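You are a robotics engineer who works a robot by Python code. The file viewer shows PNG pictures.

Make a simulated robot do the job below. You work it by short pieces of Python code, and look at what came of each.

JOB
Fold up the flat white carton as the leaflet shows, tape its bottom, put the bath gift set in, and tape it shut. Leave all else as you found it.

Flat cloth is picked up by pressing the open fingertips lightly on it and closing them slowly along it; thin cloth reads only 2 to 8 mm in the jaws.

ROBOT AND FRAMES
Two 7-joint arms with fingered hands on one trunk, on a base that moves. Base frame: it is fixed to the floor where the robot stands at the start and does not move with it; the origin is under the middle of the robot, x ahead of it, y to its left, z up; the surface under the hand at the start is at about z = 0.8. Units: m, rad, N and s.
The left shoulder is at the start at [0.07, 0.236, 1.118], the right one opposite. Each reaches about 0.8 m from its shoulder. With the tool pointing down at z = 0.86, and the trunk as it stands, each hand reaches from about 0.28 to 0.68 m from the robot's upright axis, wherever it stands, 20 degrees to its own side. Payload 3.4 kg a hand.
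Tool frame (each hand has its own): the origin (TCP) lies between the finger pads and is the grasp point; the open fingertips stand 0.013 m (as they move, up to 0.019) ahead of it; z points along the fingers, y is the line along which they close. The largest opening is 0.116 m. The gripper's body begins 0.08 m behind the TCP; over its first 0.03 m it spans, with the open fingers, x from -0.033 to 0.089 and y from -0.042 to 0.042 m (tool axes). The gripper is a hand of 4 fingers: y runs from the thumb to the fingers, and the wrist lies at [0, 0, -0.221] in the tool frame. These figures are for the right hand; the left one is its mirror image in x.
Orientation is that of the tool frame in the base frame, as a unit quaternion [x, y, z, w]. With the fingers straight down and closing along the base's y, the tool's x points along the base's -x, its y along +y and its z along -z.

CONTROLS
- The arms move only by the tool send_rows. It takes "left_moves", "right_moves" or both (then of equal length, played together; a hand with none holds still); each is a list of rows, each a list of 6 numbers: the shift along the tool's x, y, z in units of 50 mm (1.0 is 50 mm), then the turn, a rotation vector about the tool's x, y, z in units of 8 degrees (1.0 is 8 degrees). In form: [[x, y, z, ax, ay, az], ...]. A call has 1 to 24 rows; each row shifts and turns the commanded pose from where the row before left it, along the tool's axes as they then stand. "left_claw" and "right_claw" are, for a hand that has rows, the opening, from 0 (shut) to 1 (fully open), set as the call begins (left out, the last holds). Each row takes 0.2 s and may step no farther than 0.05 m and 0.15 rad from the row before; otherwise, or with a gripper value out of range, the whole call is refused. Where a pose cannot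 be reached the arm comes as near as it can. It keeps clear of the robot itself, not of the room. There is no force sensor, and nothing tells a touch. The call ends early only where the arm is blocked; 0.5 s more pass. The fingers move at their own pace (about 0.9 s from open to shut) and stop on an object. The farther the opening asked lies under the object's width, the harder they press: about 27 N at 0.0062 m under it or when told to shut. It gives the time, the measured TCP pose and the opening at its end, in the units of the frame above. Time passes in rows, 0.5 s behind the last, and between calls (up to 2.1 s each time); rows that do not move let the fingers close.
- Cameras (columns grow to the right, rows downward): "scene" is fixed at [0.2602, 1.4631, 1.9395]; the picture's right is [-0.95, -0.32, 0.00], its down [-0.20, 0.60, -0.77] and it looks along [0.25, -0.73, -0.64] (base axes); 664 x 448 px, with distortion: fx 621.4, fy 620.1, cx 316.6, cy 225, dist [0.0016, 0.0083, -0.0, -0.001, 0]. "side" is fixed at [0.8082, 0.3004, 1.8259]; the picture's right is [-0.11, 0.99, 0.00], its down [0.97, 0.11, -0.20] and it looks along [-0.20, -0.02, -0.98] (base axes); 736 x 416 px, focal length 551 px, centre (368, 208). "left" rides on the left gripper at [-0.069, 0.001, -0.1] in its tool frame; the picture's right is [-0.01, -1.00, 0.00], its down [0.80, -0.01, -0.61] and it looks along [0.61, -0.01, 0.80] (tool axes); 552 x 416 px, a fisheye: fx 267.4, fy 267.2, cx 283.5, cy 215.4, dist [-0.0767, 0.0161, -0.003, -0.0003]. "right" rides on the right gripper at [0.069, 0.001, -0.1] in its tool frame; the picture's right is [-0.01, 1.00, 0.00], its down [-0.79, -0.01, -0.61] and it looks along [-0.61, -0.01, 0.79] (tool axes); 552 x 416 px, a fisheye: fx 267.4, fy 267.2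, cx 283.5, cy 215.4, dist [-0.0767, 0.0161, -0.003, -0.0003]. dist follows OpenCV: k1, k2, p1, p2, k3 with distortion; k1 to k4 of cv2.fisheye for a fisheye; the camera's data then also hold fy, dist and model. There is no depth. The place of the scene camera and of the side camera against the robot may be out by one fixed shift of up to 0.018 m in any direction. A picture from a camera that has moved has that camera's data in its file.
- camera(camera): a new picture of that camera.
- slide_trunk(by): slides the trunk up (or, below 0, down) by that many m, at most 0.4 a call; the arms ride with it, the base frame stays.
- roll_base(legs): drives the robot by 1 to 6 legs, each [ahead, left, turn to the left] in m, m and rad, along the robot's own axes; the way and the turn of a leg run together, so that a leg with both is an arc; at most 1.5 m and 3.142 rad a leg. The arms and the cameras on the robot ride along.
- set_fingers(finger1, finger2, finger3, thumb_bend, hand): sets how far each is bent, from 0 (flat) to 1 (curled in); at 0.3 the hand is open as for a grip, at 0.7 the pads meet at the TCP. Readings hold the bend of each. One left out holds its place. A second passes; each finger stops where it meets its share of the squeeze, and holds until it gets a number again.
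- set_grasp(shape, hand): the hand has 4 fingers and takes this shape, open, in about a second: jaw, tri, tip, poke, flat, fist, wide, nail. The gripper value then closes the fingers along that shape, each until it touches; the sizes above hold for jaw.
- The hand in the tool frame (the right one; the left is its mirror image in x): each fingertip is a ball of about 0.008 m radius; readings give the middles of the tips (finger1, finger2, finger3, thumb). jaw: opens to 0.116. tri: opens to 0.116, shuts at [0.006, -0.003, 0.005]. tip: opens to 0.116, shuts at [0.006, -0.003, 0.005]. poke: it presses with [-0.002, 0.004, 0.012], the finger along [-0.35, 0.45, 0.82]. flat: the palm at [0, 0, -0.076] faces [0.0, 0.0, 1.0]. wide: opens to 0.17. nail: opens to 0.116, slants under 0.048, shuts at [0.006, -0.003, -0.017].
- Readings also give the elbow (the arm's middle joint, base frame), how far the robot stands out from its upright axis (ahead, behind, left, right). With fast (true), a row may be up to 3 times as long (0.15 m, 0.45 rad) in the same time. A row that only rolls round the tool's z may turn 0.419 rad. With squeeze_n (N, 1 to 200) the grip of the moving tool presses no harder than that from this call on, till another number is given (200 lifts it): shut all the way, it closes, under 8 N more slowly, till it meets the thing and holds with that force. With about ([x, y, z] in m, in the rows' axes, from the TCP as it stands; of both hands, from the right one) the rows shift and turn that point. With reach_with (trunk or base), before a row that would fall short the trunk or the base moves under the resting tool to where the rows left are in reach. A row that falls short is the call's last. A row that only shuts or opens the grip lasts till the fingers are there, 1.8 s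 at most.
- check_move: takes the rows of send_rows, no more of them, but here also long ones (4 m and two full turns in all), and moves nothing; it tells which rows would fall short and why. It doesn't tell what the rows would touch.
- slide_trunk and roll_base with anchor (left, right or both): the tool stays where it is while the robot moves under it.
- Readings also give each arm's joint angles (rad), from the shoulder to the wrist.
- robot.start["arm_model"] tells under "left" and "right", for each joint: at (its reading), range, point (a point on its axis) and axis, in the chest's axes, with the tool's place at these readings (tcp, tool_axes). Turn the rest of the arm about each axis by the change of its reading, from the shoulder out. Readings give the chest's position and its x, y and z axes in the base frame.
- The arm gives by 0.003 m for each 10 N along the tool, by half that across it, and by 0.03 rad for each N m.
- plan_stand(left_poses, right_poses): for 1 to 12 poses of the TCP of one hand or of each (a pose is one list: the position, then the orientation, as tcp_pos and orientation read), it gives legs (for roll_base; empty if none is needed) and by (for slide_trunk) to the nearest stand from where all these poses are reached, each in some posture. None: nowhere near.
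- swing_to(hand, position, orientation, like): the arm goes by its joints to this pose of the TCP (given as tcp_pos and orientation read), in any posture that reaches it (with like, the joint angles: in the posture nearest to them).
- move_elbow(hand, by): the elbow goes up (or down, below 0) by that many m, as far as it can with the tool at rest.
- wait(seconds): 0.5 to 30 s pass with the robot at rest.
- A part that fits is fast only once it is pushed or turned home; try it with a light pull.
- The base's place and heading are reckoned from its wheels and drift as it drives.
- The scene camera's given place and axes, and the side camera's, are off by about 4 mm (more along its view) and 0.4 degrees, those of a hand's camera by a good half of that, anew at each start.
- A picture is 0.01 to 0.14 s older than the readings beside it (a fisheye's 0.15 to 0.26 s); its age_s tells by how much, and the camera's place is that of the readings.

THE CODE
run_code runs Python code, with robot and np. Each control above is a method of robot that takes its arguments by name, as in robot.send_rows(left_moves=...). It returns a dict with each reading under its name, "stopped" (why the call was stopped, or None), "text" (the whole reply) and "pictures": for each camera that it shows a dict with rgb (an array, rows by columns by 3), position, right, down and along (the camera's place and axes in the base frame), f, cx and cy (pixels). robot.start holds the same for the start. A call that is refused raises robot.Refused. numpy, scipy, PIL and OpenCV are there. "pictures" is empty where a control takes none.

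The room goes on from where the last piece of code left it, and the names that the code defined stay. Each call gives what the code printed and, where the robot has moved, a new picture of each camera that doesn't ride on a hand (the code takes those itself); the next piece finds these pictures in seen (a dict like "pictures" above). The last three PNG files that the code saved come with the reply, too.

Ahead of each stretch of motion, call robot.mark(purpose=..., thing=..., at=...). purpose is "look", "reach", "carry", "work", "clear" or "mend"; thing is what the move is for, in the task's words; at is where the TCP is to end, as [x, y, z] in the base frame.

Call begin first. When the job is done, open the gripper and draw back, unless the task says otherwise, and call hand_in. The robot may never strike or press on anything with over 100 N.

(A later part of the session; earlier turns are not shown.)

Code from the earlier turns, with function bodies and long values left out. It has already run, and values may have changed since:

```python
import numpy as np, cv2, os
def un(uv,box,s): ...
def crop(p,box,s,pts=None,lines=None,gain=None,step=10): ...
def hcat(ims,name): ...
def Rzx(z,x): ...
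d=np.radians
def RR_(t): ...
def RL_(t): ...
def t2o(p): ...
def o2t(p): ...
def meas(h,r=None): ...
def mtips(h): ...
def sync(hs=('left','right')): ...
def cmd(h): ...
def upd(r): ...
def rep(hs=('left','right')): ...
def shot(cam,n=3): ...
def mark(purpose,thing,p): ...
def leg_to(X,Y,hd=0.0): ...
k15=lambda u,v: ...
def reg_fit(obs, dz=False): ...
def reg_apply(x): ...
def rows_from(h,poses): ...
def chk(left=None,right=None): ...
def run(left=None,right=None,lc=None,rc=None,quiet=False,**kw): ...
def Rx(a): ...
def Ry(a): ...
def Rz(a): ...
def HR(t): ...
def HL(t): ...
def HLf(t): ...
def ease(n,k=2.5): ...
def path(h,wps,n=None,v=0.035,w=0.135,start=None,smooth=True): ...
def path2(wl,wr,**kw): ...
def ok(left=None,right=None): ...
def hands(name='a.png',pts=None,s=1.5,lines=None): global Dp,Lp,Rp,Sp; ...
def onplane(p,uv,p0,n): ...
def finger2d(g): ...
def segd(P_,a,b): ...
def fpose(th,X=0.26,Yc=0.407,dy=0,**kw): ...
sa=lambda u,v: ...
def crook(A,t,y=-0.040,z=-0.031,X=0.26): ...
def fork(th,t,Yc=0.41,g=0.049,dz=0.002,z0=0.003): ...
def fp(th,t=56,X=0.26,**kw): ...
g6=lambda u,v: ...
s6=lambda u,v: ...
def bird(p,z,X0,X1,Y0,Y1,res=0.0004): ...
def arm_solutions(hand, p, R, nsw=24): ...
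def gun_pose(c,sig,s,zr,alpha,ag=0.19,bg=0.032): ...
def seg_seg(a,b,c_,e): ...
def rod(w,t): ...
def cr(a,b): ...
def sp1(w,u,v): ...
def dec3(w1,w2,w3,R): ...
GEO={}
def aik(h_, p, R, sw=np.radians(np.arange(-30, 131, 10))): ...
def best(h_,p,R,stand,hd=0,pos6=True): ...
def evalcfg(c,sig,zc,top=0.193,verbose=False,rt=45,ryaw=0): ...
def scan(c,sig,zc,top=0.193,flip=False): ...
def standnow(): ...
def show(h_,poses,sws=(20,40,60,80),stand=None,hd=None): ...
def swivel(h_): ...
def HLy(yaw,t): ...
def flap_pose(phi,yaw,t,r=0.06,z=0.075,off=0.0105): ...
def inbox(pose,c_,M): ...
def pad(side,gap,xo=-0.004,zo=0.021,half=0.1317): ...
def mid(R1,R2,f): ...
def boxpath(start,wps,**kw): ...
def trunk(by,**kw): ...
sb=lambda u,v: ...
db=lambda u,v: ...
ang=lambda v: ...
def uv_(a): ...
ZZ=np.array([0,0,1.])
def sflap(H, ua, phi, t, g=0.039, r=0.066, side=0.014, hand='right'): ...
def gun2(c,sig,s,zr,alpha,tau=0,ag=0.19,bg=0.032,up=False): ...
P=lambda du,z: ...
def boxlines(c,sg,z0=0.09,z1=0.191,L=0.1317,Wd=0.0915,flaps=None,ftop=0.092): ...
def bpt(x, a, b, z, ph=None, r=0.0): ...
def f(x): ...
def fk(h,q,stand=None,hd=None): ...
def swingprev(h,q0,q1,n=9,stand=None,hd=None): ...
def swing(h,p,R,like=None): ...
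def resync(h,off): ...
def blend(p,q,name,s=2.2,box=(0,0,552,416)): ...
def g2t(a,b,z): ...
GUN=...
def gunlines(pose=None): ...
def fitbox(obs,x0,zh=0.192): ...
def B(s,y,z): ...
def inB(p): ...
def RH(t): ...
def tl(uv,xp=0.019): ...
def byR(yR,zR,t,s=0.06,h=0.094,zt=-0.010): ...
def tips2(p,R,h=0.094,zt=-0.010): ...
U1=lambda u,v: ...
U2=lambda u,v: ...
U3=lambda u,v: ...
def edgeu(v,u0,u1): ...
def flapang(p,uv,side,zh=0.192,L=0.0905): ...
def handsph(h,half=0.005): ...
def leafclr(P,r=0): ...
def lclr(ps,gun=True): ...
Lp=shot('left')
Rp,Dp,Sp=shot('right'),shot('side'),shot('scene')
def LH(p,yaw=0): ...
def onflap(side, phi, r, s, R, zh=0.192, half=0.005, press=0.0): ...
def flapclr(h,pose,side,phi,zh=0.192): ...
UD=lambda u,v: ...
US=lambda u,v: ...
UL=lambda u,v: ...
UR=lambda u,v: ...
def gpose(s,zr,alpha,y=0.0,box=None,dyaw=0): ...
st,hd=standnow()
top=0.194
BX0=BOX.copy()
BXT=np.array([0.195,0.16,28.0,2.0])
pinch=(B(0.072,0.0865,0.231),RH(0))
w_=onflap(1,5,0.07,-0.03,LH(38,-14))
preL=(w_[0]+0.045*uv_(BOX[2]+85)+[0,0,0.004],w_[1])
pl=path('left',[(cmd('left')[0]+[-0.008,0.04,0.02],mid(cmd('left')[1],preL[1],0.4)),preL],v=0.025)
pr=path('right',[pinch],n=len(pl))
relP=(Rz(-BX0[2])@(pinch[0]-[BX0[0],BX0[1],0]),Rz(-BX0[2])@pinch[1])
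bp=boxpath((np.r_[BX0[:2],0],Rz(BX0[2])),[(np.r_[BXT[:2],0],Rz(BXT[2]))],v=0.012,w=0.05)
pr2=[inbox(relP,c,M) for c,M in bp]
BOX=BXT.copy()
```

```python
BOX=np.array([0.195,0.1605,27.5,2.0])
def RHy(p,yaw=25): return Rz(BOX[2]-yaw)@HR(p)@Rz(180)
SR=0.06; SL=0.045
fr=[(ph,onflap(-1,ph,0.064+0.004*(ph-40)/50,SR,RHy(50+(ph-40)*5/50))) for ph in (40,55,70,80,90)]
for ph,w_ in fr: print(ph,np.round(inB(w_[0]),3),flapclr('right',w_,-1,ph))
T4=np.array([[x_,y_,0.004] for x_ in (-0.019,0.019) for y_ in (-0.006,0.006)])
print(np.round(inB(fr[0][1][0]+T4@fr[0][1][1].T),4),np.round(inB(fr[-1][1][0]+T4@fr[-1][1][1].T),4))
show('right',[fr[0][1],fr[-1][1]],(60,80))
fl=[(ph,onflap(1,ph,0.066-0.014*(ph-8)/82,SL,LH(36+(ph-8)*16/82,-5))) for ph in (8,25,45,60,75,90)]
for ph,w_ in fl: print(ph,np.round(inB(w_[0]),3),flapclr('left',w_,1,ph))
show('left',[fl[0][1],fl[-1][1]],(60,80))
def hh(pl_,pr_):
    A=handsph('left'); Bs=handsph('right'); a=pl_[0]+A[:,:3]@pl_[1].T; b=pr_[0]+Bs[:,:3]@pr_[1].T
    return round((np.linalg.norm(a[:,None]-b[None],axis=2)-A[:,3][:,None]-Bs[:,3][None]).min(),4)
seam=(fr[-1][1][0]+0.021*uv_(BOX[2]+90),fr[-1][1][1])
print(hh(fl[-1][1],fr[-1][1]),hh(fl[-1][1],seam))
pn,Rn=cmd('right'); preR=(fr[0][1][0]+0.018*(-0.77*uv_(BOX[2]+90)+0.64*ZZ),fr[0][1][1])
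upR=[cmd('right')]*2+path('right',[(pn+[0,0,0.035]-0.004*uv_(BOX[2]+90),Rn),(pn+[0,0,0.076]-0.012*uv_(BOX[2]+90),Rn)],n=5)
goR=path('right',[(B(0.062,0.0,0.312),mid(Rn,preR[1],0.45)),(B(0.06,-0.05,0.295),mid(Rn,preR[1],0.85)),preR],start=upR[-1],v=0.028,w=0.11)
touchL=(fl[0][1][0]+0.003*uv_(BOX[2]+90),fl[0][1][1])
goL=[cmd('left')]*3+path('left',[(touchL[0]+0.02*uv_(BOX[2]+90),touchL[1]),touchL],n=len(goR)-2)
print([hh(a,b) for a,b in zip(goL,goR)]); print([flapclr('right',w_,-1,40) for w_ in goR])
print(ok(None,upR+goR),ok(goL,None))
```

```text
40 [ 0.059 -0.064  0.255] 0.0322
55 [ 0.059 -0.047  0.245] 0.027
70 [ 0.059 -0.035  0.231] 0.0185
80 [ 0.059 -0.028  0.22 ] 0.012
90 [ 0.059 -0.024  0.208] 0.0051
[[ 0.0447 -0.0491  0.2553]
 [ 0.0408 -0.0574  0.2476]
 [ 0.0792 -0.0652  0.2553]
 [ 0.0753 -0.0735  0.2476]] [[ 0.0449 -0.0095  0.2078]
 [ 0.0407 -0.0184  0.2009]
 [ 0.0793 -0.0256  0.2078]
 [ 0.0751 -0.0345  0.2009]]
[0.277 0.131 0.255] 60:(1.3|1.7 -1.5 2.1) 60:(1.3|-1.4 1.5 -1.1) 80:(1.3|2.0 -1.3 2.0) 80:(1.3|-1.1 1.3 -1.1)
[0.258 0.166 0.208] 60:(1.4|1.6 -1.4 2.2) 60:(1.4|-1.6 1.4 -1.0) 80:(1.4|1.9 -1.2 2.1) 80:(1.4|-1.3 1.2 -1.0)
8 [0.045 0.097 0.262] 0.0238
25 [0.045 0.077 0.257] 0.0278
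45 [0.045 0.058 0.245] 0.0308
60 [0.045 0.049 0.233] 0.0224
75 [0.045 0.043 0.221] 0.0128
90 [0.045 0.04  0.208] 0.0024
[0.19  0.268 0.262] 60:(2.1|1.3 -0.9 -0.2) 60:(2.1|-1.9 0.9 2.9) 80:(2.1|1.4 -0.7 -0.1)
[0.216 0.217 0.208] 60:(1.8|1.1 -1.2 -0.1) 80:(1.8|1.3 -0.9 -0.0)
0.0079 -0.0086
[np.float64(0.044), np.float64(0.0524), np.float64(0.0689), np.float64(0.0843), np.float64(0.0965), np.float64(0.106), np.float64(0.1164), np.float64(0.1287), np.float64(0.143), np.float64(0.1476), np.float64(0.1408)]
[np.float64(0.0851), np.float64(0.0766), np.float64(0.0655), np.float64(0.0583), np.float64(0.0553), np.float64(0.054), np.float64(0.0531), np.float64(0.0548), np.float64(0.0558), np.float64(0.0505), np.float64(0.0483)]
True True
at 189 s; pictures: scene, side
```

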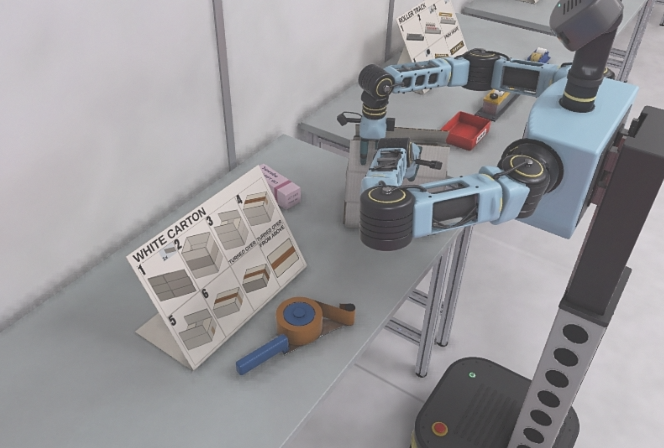

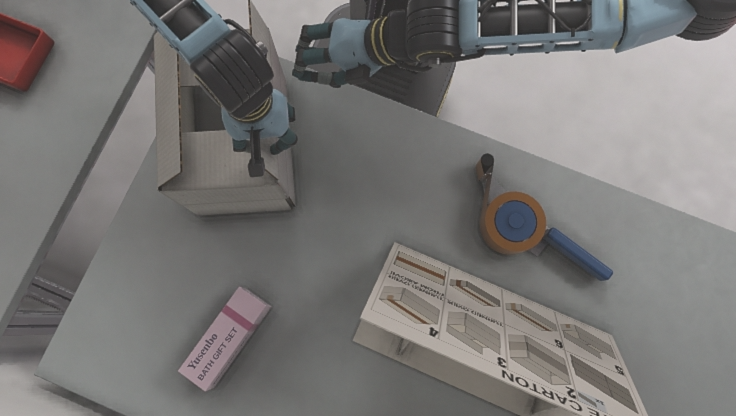

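```python
SR=0.066; SL=-0.025
fr=[(ph,onflap(-1,ph,0.064+0.004*(ph-40)/50,SR,RHy(50+(ph-40)*5/50))) for ph in (40,55,70,80,90)]
fl=[(ph,onflap(1,ph,0.066-0.010*(ph-8)/82,SL,LH(36+(ph-8)*16/82,-10))) for ph in (8,25,45,60,75,90)]
seam=(fr[-1][1][0]+0.026*uv_(BOX[2]+90),fr[-1][1][1])
print(hh(fl[-1][1],fr[-1][1]),hh(fl[-1][1],seam))
preR=(fr[0][1][0]+0.015*(-0.77*uv_(BOX[2]+90)+0.64*ZZ),fr[0][1][1])
goR=path('right',[(B(0.066,0.0,0.312),mid(Rn,preR[1],0.45)),(B(0.066,-0.05,0.295),mid(Rn,preR[1],0.85)),preR],start=upR[-1],v=0.028,w=0.11)
resync('left',[0.0014,0.003,0.002]); resync('right',[0.001,0.0003,0.0002])
touchL=(fl[0][1][0]+0.003*uv_(BOX[2]+90),fl[0][1][1])
goL=[cmd('left')]*3+path('left',[touchL],n=len(goR)-3)
print([float(hh(a,b)) for a,b in zip(goL,goR)])
if ok(None,upR+goR) and ok(goL,None):
    mark('clear','carton',upR[-1][0])
    r=run(None,upR,rc=0.3,squeeze_n=200,quiet=True)
    mark('reach','carton: long flaps',preR[0])
    r=run(goL,goR,rc=0.0)
    print(np.round(inB(mtips('left')),4),np.round(inB(mtips('right')),4))
    hands('a.png',lines=boxlines(BOX,BOX[2],flaps=(8,40)))
```

```text
0.0387 0.0302
[0.0426, 0.052, 0.0696, 0.0869, 0.1013, 0.1115, 0.12, 0.1283, 0.1363, 0.1414, 0.1433]
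left tcp [0.1251 0.24   0.2611] err mm [-1.2  0.3 -0.7] rot deg [ 0.1 -0.2 -0.2] gap 0.0 q [ 1.67  0.92 -1.91  2.25  1.32 -0.39  0.16] elbow [-0.03  0.69  0.47]
right tcp [0.2879 0.1231 0.2648] err mm [ 0.6 -0.7  0.7] rot deg [ 0.1  0.  -0.3] gap 0.0 q [ 1.19  0.65 -0.99  1.24 -1.34  1.46 -1.11] elbow [ 0.01 -0.13  0.38]
t 194.3 stopped None base [-0.286  0.25 ] chest z 0.456
[[-0.0447  0.0988  0.2618]
 [-0.0083  0.0927  0.2625]
 [-0.0069  0.099   0.254 ]
 [-0.0442  0.1053  0.2556]] [[ 0.0817 -0.086   0.2585]
 [ 0.0479 -0.0688  0.2585]
 [ 0.0505 -0.062   0.2648]
 [ 0.0847 -0.0784  0.2655]]
at 194 s; pictures: scene, side, a.png
```

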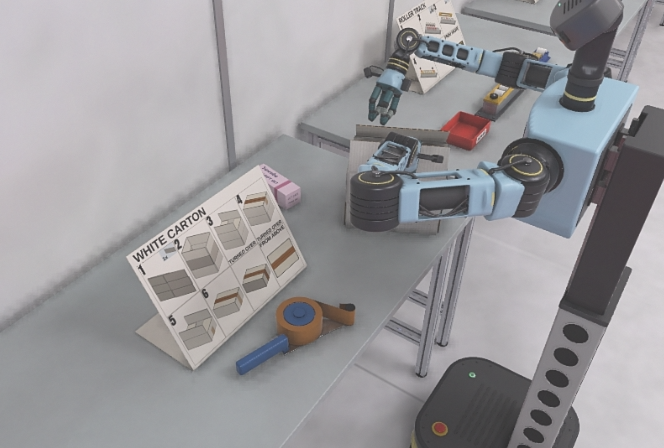

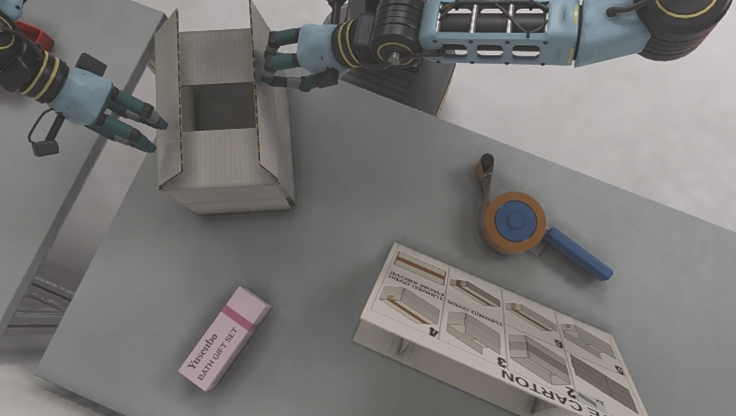

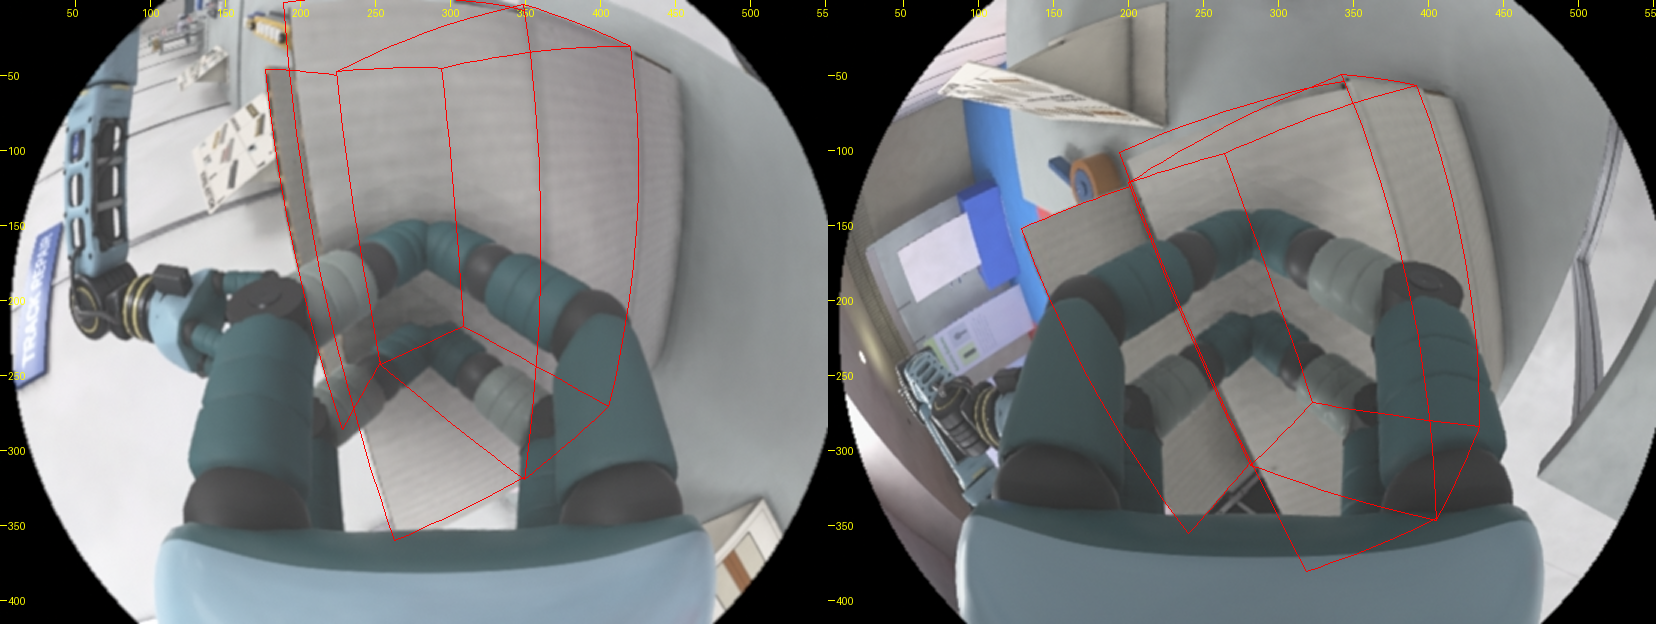

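```python
wp=[w_ for _,w_ in fr]; wp.append((wp[-1][0]-[0,0,0.004],wp[-1][1]))
pr=path('right',wp,v=0.011); print(len(pr),ok(None,pr))
mark('work','carton: right long flap',wp[-1][0])
r=run(None,pr); rep(('left',))
print(np.round(inB(mtips('left')),4),np.round(inB(mtips('right')),4))
hands('a.png',lines=boxlines(BOX,BOX[2],flaps=(8,90)))
```

```text
10 True
right tcp [0.2626 0.1677 0.2077] err mm [-1.2 -1.5  4.1] rot deg [ 0.4 -0.2  0.4] gap 0.0 q [ 1.11  0.61 -1.08  1.36 -1.47  1.34 -1.01] elbow [ 0.01 -0.12  0.36]
t 196.8 stopped None base [-0.286  0.25 ] chest z 0.458
left tcp [0.1254 0.2398 0.2611] err mm [-0.8  0.1 -0.7] rot deg [ 0.1 -0.2 -0.2] gap 0.0 q [ 1.67  0.92 -1.91  2.25  1.32 -0.39  0.15] elbow [-0.03  0.69  0.47]
t 196.8 stopped None base [-0.286  0.25 ] chest z 0.458
[[-0.0444  0.0985  0.2618]
 [-0.0069  0.0935  0.2632]
 [-0.0067  0.0986  0.254 ]
 [-0.0439  0.1049  0.2556]] [[ 0.0798 -0.0339  0.2025]
 [ 0.0459 -0.0182  0.2015]
 [ 0.0485 -0.0109  0.2071]
 [ 0.0829 -0.0269  0.2079]]
at 197 s; pictures: scene, side, a.png
```

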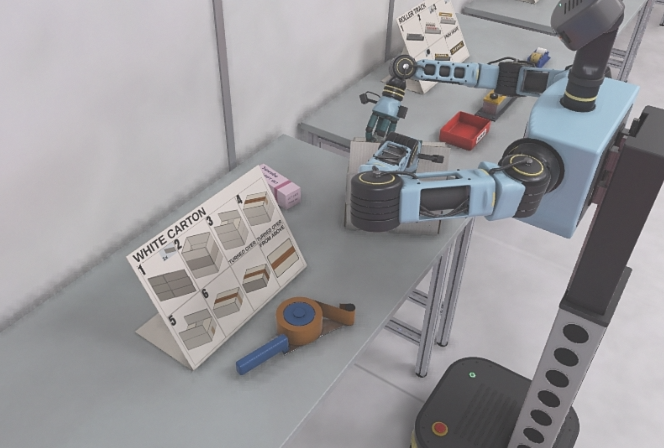

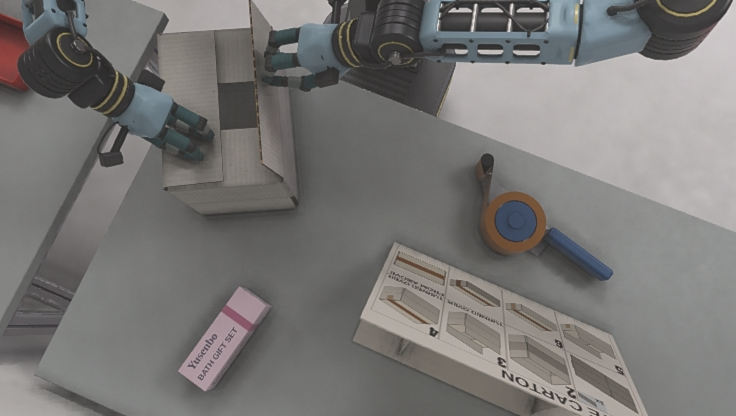

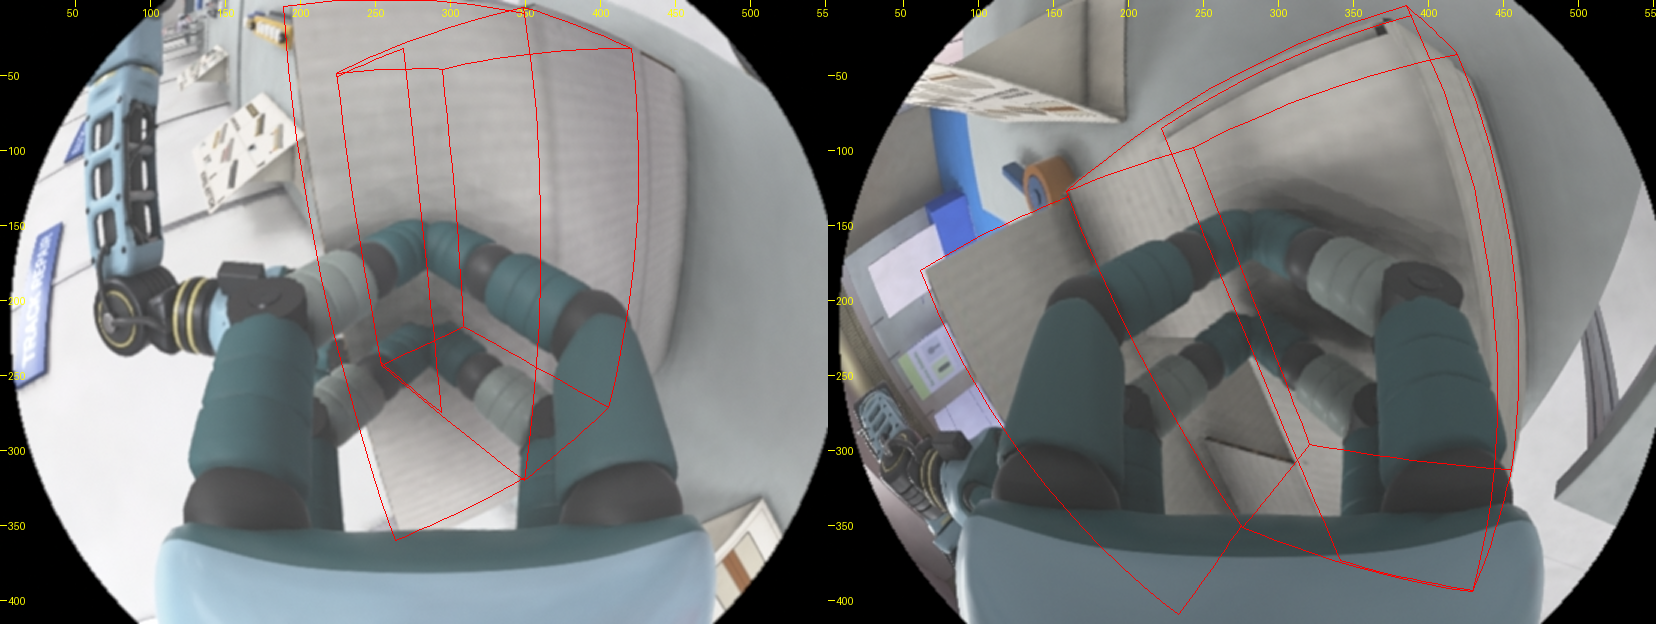

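```python
S=handsph('right'); pm,Rm=meas('right'); b=inB(pm+S[:,:3]@Rm.T)
for ph in (30,45,55,65,75,85,90):
    q=np.c_[0.09-b[:,1],b[:,2]-0.192]; e_=np.array([np.sin(d(ph)),np.cos(d(ph))]); t=np.clip(q@e_,0,0.0905); c=np.linalg.norm(q-t[:,None]*e_,axis=1)-0.0015-S[:,3]; print(ph,round(c.min(),4),end='; ')
crop(Dp,(140,0,320,230),4.5,step=20,lines=boxlines(BOX,BOX[2],flaps=(8,90)),pts=mtips('right')).save('a.png')
```

```text
30 0.0358; 45 0.0158; 55 0.0097; 65 0.0052; 75 0.0032; 85 0.0037; 90 0.0091;
at 197 s; pictures: a.png
```

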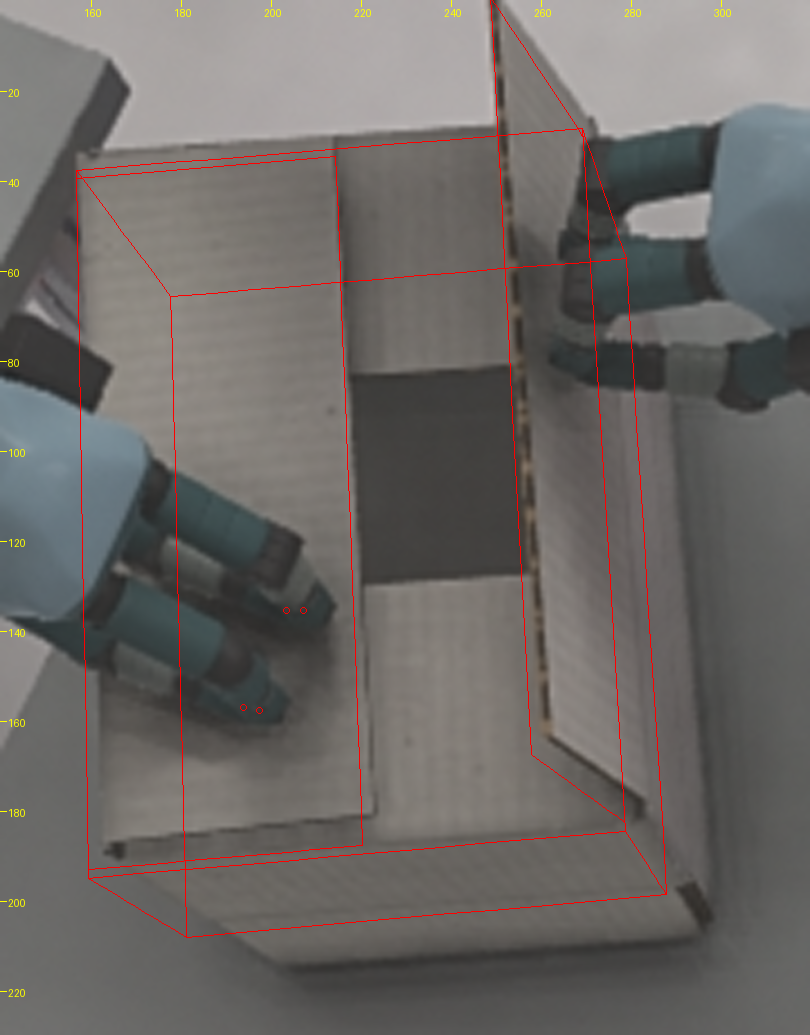

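```python
BOX=np.array([0.1943,0.1618,28.3,2.0])
fl=[(ph,onflap(1,ph,0.066-0.010*(ph-8)/82,SL,LH(36+(ph-8)*16/82,-10.8))) for ph in (8,25,45,60,75,90)]
pl=path('left',[w_ for _,w_ in fl[:3]],v=0.011); print(len(pl),ok(pl))
mark('work','carton: left long flap',fl[-1][1][0])
r=run(pl,None); rep(('right',))
Dp=shot('side'); crop(Dp,(140,0,320,230),3.5,step=20,lines=boxlines(BOX,BOX[2],flaps=(45,90)),pts=mtips('right')).save('a.png')
```

```text
7 True
left tcp [0.1425 0.2023 0.247 ] err mm [-2.8  1.   0.1] rot deg [0.  0.  0.1] gap 0.0 q [ 1.71  0.68 -1.9   2.1   1.35 -0.51  0.26] elbow [0.01 0.64 0.48]
t 198.6 stopped None base [-0.286  0.25 ] chest z 0.453
right tcp [0.2619 0.1693 0.2061] err mm [-1.9  0.1  2.5] rot deg [ 0.3 -0.2  0.4] gap 0.0 q [ 1.12  0.61 -1.08  1.37 -1.47  1.34 -1.  ] elbow [ 0.01 -0.12  0.36]
t 198.6 stopped None base [-0.286  0.25 ] chest z 0.453
at 199 s; pictures: scene, side, a.png
```

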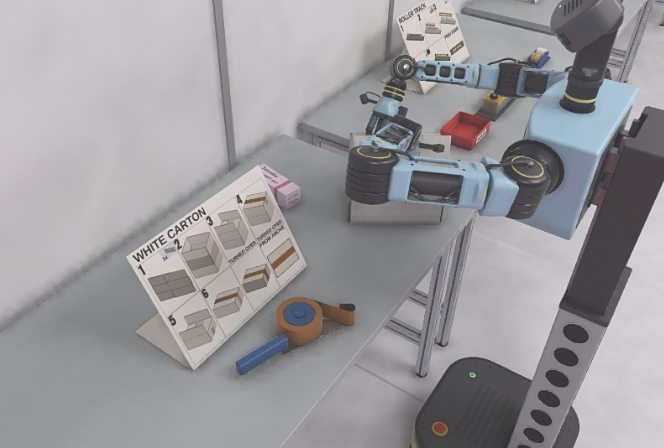

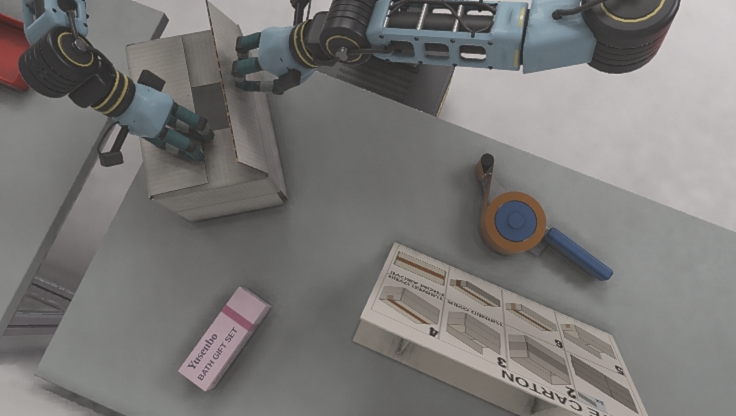

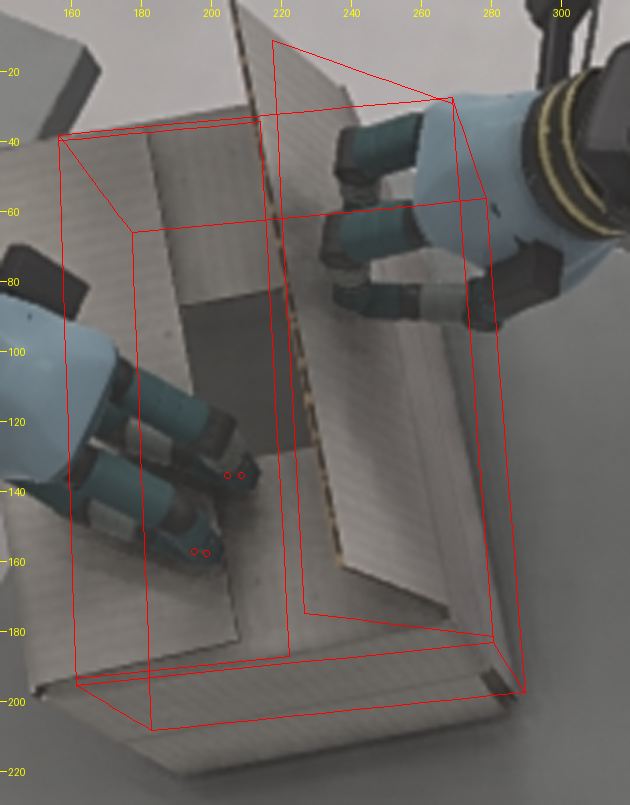

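```python
hands('b.png')
hcat([crop(Dp,(100,0,320,240),3.6,step=20),crop(Rp,(0,0,552,416),1.7,step=20,pts=mtips('right'))],'a.png')
```

```text
at 199 s; pictures: b.png, a.png
```

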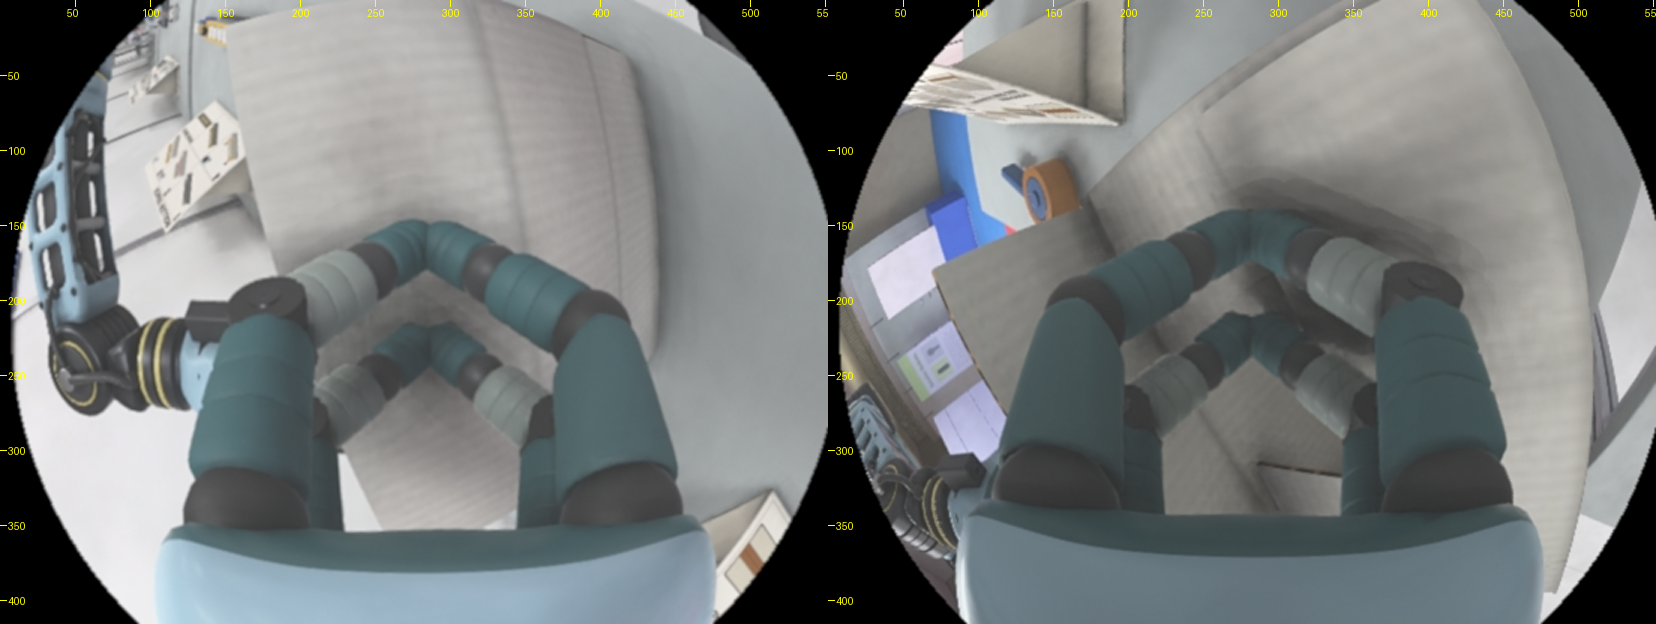

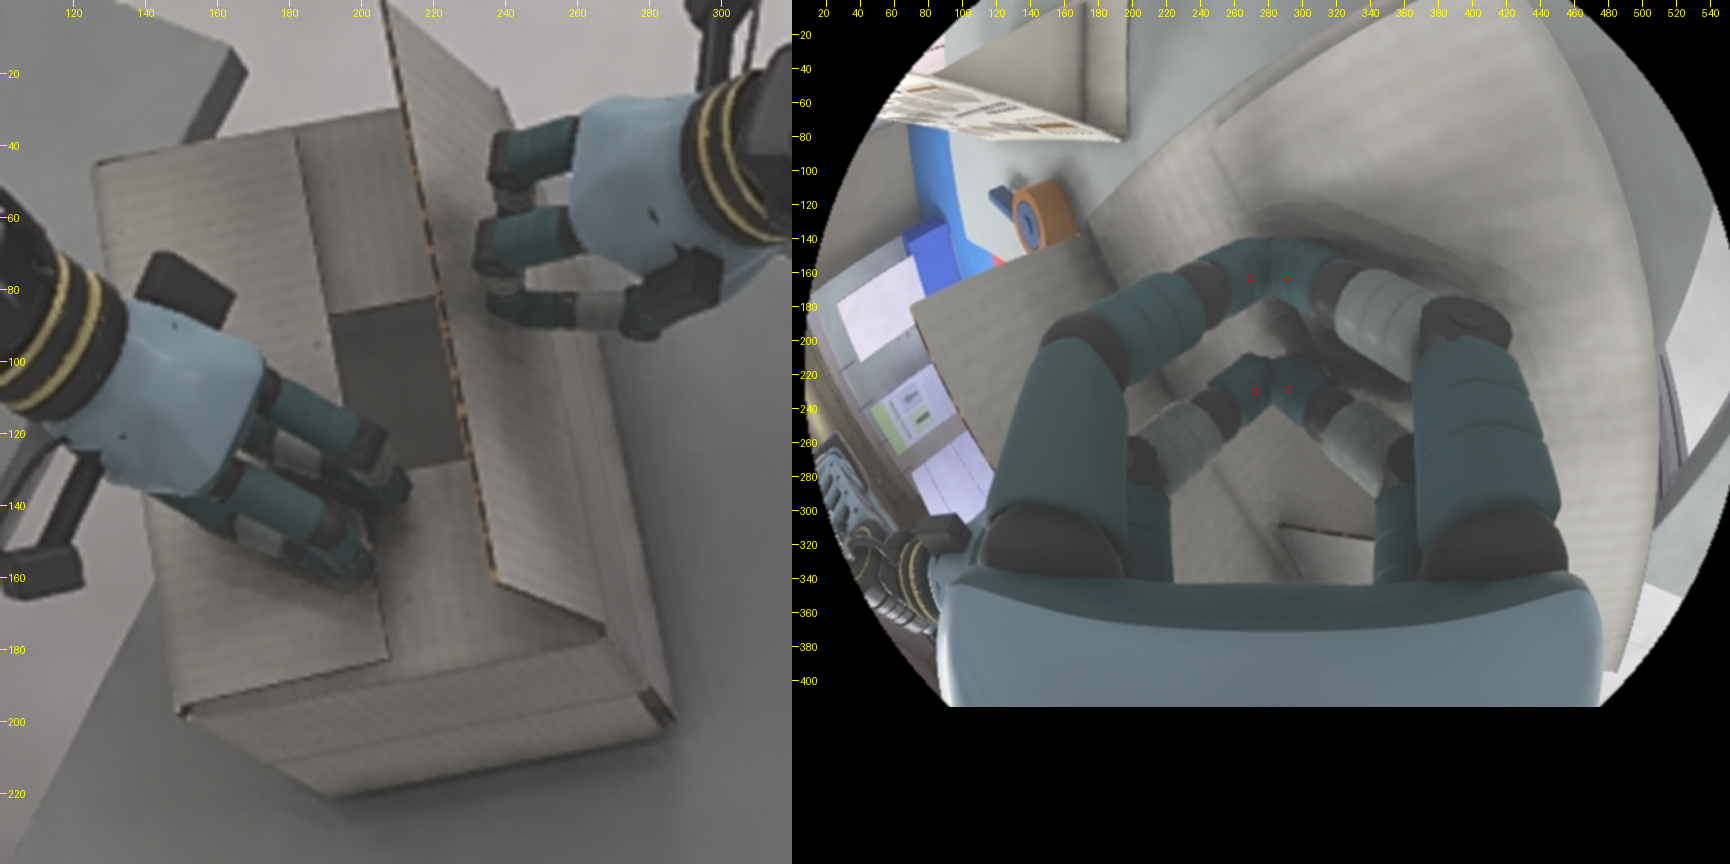

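```python
UD=lambda u,v:un((u,v),(100,0),3.6); UR=lambda u,v:un((u-792,v),(0,0),1.7)
obs=[(Dp,UD(96,168),-1,-1,0),(Dp,UD(183,706),1,-1,0),(Dp,UD(389,658),1,-1,1),(Dp,UD(294,141),-1,-1,1),(Dp,UD(494,580),1,1,1),(Dp,UD(604,626),1,1,0),(Dp,UD(497,92),-1,1,0),
     (Rp,UR(911,306),1,1,1),(Rp,UR(1080,232),1,1,0),(Rp,UR(1216,126),1,-1,1),(Rp,UR(1618,671),-1,-1,0),(Lp,k15(226,27),-1,1,1)]
x=fitbox(obs,[0.21,0.135,36,2,17,90,0,0]); BOX=np.array(x[:4]); BX0=BOX.copy()
print([np.round(bpt(x,a*0.1317,b*0.0915,0),3) for a,b in ((-1,-1),(1,-1),(1,1),(-1,1))])
print(np.round(inB(mtips('left')),4),np.round(inB(mtips('right')),4))
```

```text
[ 0.2129  0.1314 35.402   1.3269 16.0314 92.8372 -0.0058 -0.0021] [ 0.  -0.1 -0.3  0.7  1.3  1.8  0.9 -2.8  0.6  0.2 -1.2 -0.3 -1.4  0.3 -1.1  0.8  2.2  0.4  0.2  0.3 -3.3 -2.6 -2.6  1.9 -0.6 -0.2]
[array([ 0.157, -0.021,  0.   ]), array([0.371, 0.132, 0.   ]), array([0.269, 0.283, 0.   ]), array([0.054, 0.131, 0.   ])]
[[-0.0359  0.0971  0.2468]
 [ 0.0007  0.0877  0.2477]
 [ 0.0018  0.0932  0.2398]
 [-0.0344  0.1042  0.2415]] [[ 0.0771 -0.0088  0.2009]
 [ 0.0456  0.0114  0.1999]
 [ 0.0492  0.0183  0.2055]
 [ 0.0811 -0.0023  0.2063]]
at 199 s; pictures: none, as the robot has not moved
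```

```python
BXT=np.array([0.195,0.16,27.0,1.5]); SL=-0.02
RB=Rz(5)@HR(25)@Rz(180)
def brace(gap,s=-0.02,z=0.174):
    tp=T4@RB.T; k=(tp@uv_(BOX[2]+90)).argmax(); return B(s,-0.0915-0.008-gap,z)-tp[k],RB
BOX=BXT.copy()
fl=[(ph,onflap(1,ph,0.070-0.014*(ph-9)/81,SL,LH(36+(ph-9)*16/81,0))) for ph in (9,25,45,60,75,90)]
brT=brace(0.0)
BOX=BX0.copy(); br0=brace(0.015)
pn,Rn=cmd('right'); nB=uv_(BOX[2]+90); uB=uv_(BOX[2])
wpR=[(pn+[0,0,0.02]-0.003*nB,Rn),(pn+[0,0,0.052]-0.022*nB-0.01*uB,Rn),(B(0.035,-0.085,0.255),mid(Rn,RB,0.4)),(B(0.01,-0.127,0.21),mid(Rn,RB,0.85)),br0]
pr=path('right',wpR,v=0.022,w=0.1)
pl=path('left',[fl[0][1]],n=6)
print(len(pr),[float(flapclr('right',w_,-1,55)) for w_ in pr])
show('right',[br0,brT],(40,60,80)); show('left',[fl[0][1],fl[-1][1]],(60,80))
if ok(pl,pr):
    mark('mend','carton: right wall',br0[0])
    r=run(pl,pr); 
    hands('a.png',lines=boxlines(BOX,BOX[2],flaps=(9,55)))
```

```text
14 [-0.0114, -0.0106, 0.0006, 0.0193, 0.0266, 0.0364, 0.0454, 0.0491, 0.0481, 0.0505, 0.056, 0.0463, 0.038, 0.0353]
[0.282 0.022 0.17 ] 
[0.242 0.058 0.17 ] 40:(1.0|1.8 -1.7 1.5) 40:(1.0|-1.4 1.7 -1.6) 60:(1.0|2.1 -1.5 1.5) 60:(1.0|-1.1 1.5 -1.7) 80:(1.0|2.4 -1.4 1.4) 80:(1.0|-0.7 1.4 -1.8)
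[0.135 0.235 0.265] 60:(2.3|1.0 -1.0 0.2) 60:(2.3|-2.2 1.0 -3.0) 80:(2.3|1.0 -0.7 0.4) 80:(2.3|-2.2 0.7 -2.7)
[0.161 0.183 0.208] 60:(2.0|0.9 -1.2 0.2) 60:(2.0|-2.2 1.2 -2.9) 80:(2.0|1.1 -1.0 0.4) 80:(2.0|-2.1 1.0 -2.7)
STOPPED time_s: 202.5
left_tcp_pos: [0.4662, 0.1124, 1.065]
left_orientation: [0.888, 0.081, 0.04, 0.451]
left_finger_gap: 0.0
left_shape: jaw
left_bend: [0.71, 0.72, 0.72, 0.7]
left_fingertips: [[-0.0183, 0.0049, 0.0055], [0.0188, 0.0047, 0.0032], [0.0188, -0.0055, 0.0046], [-0.019, -0.0039, 0.0039]]
left_joint angles: [1.599, 0.892, -1.815, 2.306, 0.915, -0.536, 0.651]
left_elbow: [0.4446, 0.589, 1.253]
right_tcp_pos: [0.5631, -0.136, 1.0155]
right_orientation: [0.857, -0.078, 0.063, -0.505]
right_finger_gap: 0.0
right_shape: jaw
right_bend: [0.7, 0.7, 0.7, 0.7]
right_fingertips: [[0.0192, 0.009, 0.0037], [-0.0187, 0.0079, 0.0042], [-0.0186, -0.009, 0.0049], [0.0188, -0.0087, 0.005]]
right_joint angles: [1.121, 0.574, -0.855, 0.571, -1.1, 1.691, -1.772]
right_elbow: [0.2504, -0.1869, 1.1653]
left joints allow a turn about the tool's z of: [5.411, -3.491]
right joints allow a turn about the tool's z of: [4.887, -1.222]
trunk travel left (down, up): [-0.762, 0.178]
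robot x, y, heading: [0.0696, 0.2489, -0.288]
stands out: [0.683, 0.263, 0.498, 0.475]
chest position: [0.0743, 0.2479, 1.2533]
chest axes: [[0.9596, -0.2815, -0.0017], [0.2815, 0.9596, 0.0], [0.0016, -0.0005, 1.0]]
stopped in row 14 (right hand): the arm was blocked; the commanded pose is now the measured one
left tcp [0.1335 0.233  0.265 ] err mm [-1.  -1.6 -0.3] rot deg [0.1 0.2 0. ] gap 0.0 q [ 1.6   0.89 -1.82  2.31  0.92 -0.54  0.65] elbow [-0.02  0.68  0.45]
right tcp [0.2976 0.0229 0.2155] err mm [15.3  0.9 45.2] rot deg [-3.6 -2.   0.2] gap 0.0 q [ 1.12  0.57 -0.86  0.57 -1.1   1.69 -1.77] elbow [ 0.01 -0.12  0.37]
t 202.5 stopped stopped in row 14 (right hand): the arm was blocked; the commanded pose is now the measured one base [-0.286  0.25 ] chest z 0.453
at 203 s; pictures: scene, side, a.png
```

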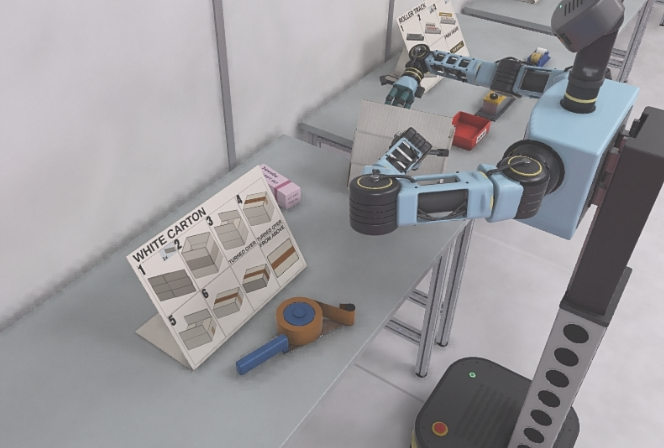

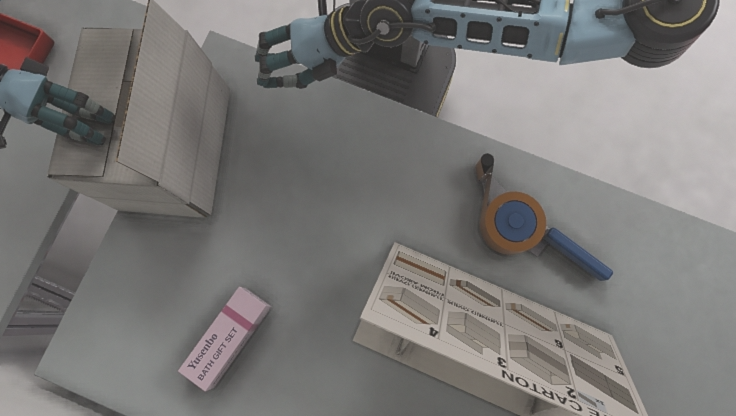

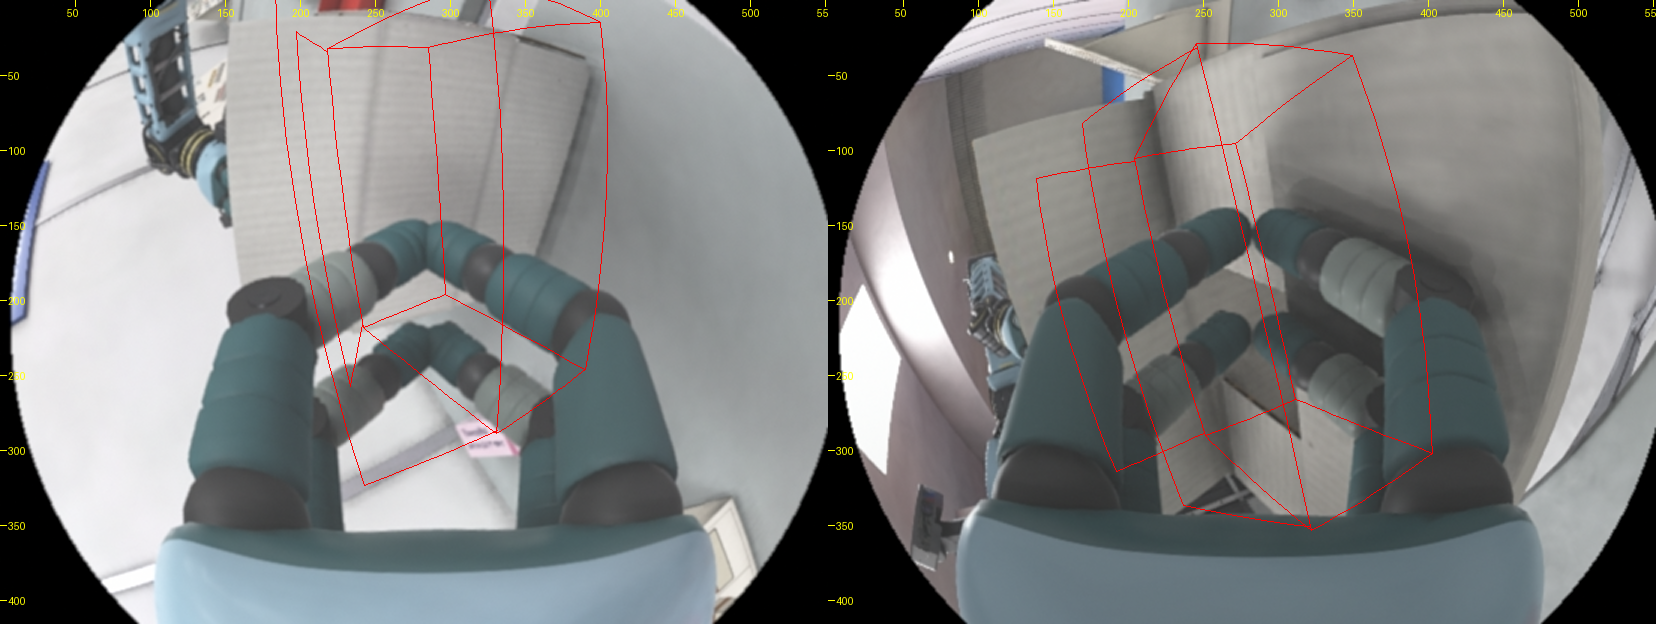

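```python
sync(('right',)); print(r['text'][-300:])
hcat([crop(Dp,(0,0,280,270),3.3,step=20,gain=True,pts=mtips('right')),crop(Sp,(320,60,500,250),4.2,step=20,gain=True)],'a.png')
crop(Lp,(100,0,470,340),2.8,step=20,gain=True).save('b.png')
crop(Rp,(60,0,552,360),2.6,step=20,gain=True,pts=mtips('right')).save('c.png')
```

```text
heading: [0.0696, 0.2489, -0.288]
stands out: [0.683, 0.263, 0.498, 0.475]
chest position: [0.0743, 0.2479, 1.2533]
chest axes: [[0.9596, -0.2815, -0.0017], [0.2815, 0.9596, 0.0], [0.0016, -0.0005, 1.0]]
stopped in row 14 (right hand): the arm was blocked; the commanded pose is now the measured one
at 203 s; pictures: a.png, b.png, c.png
```

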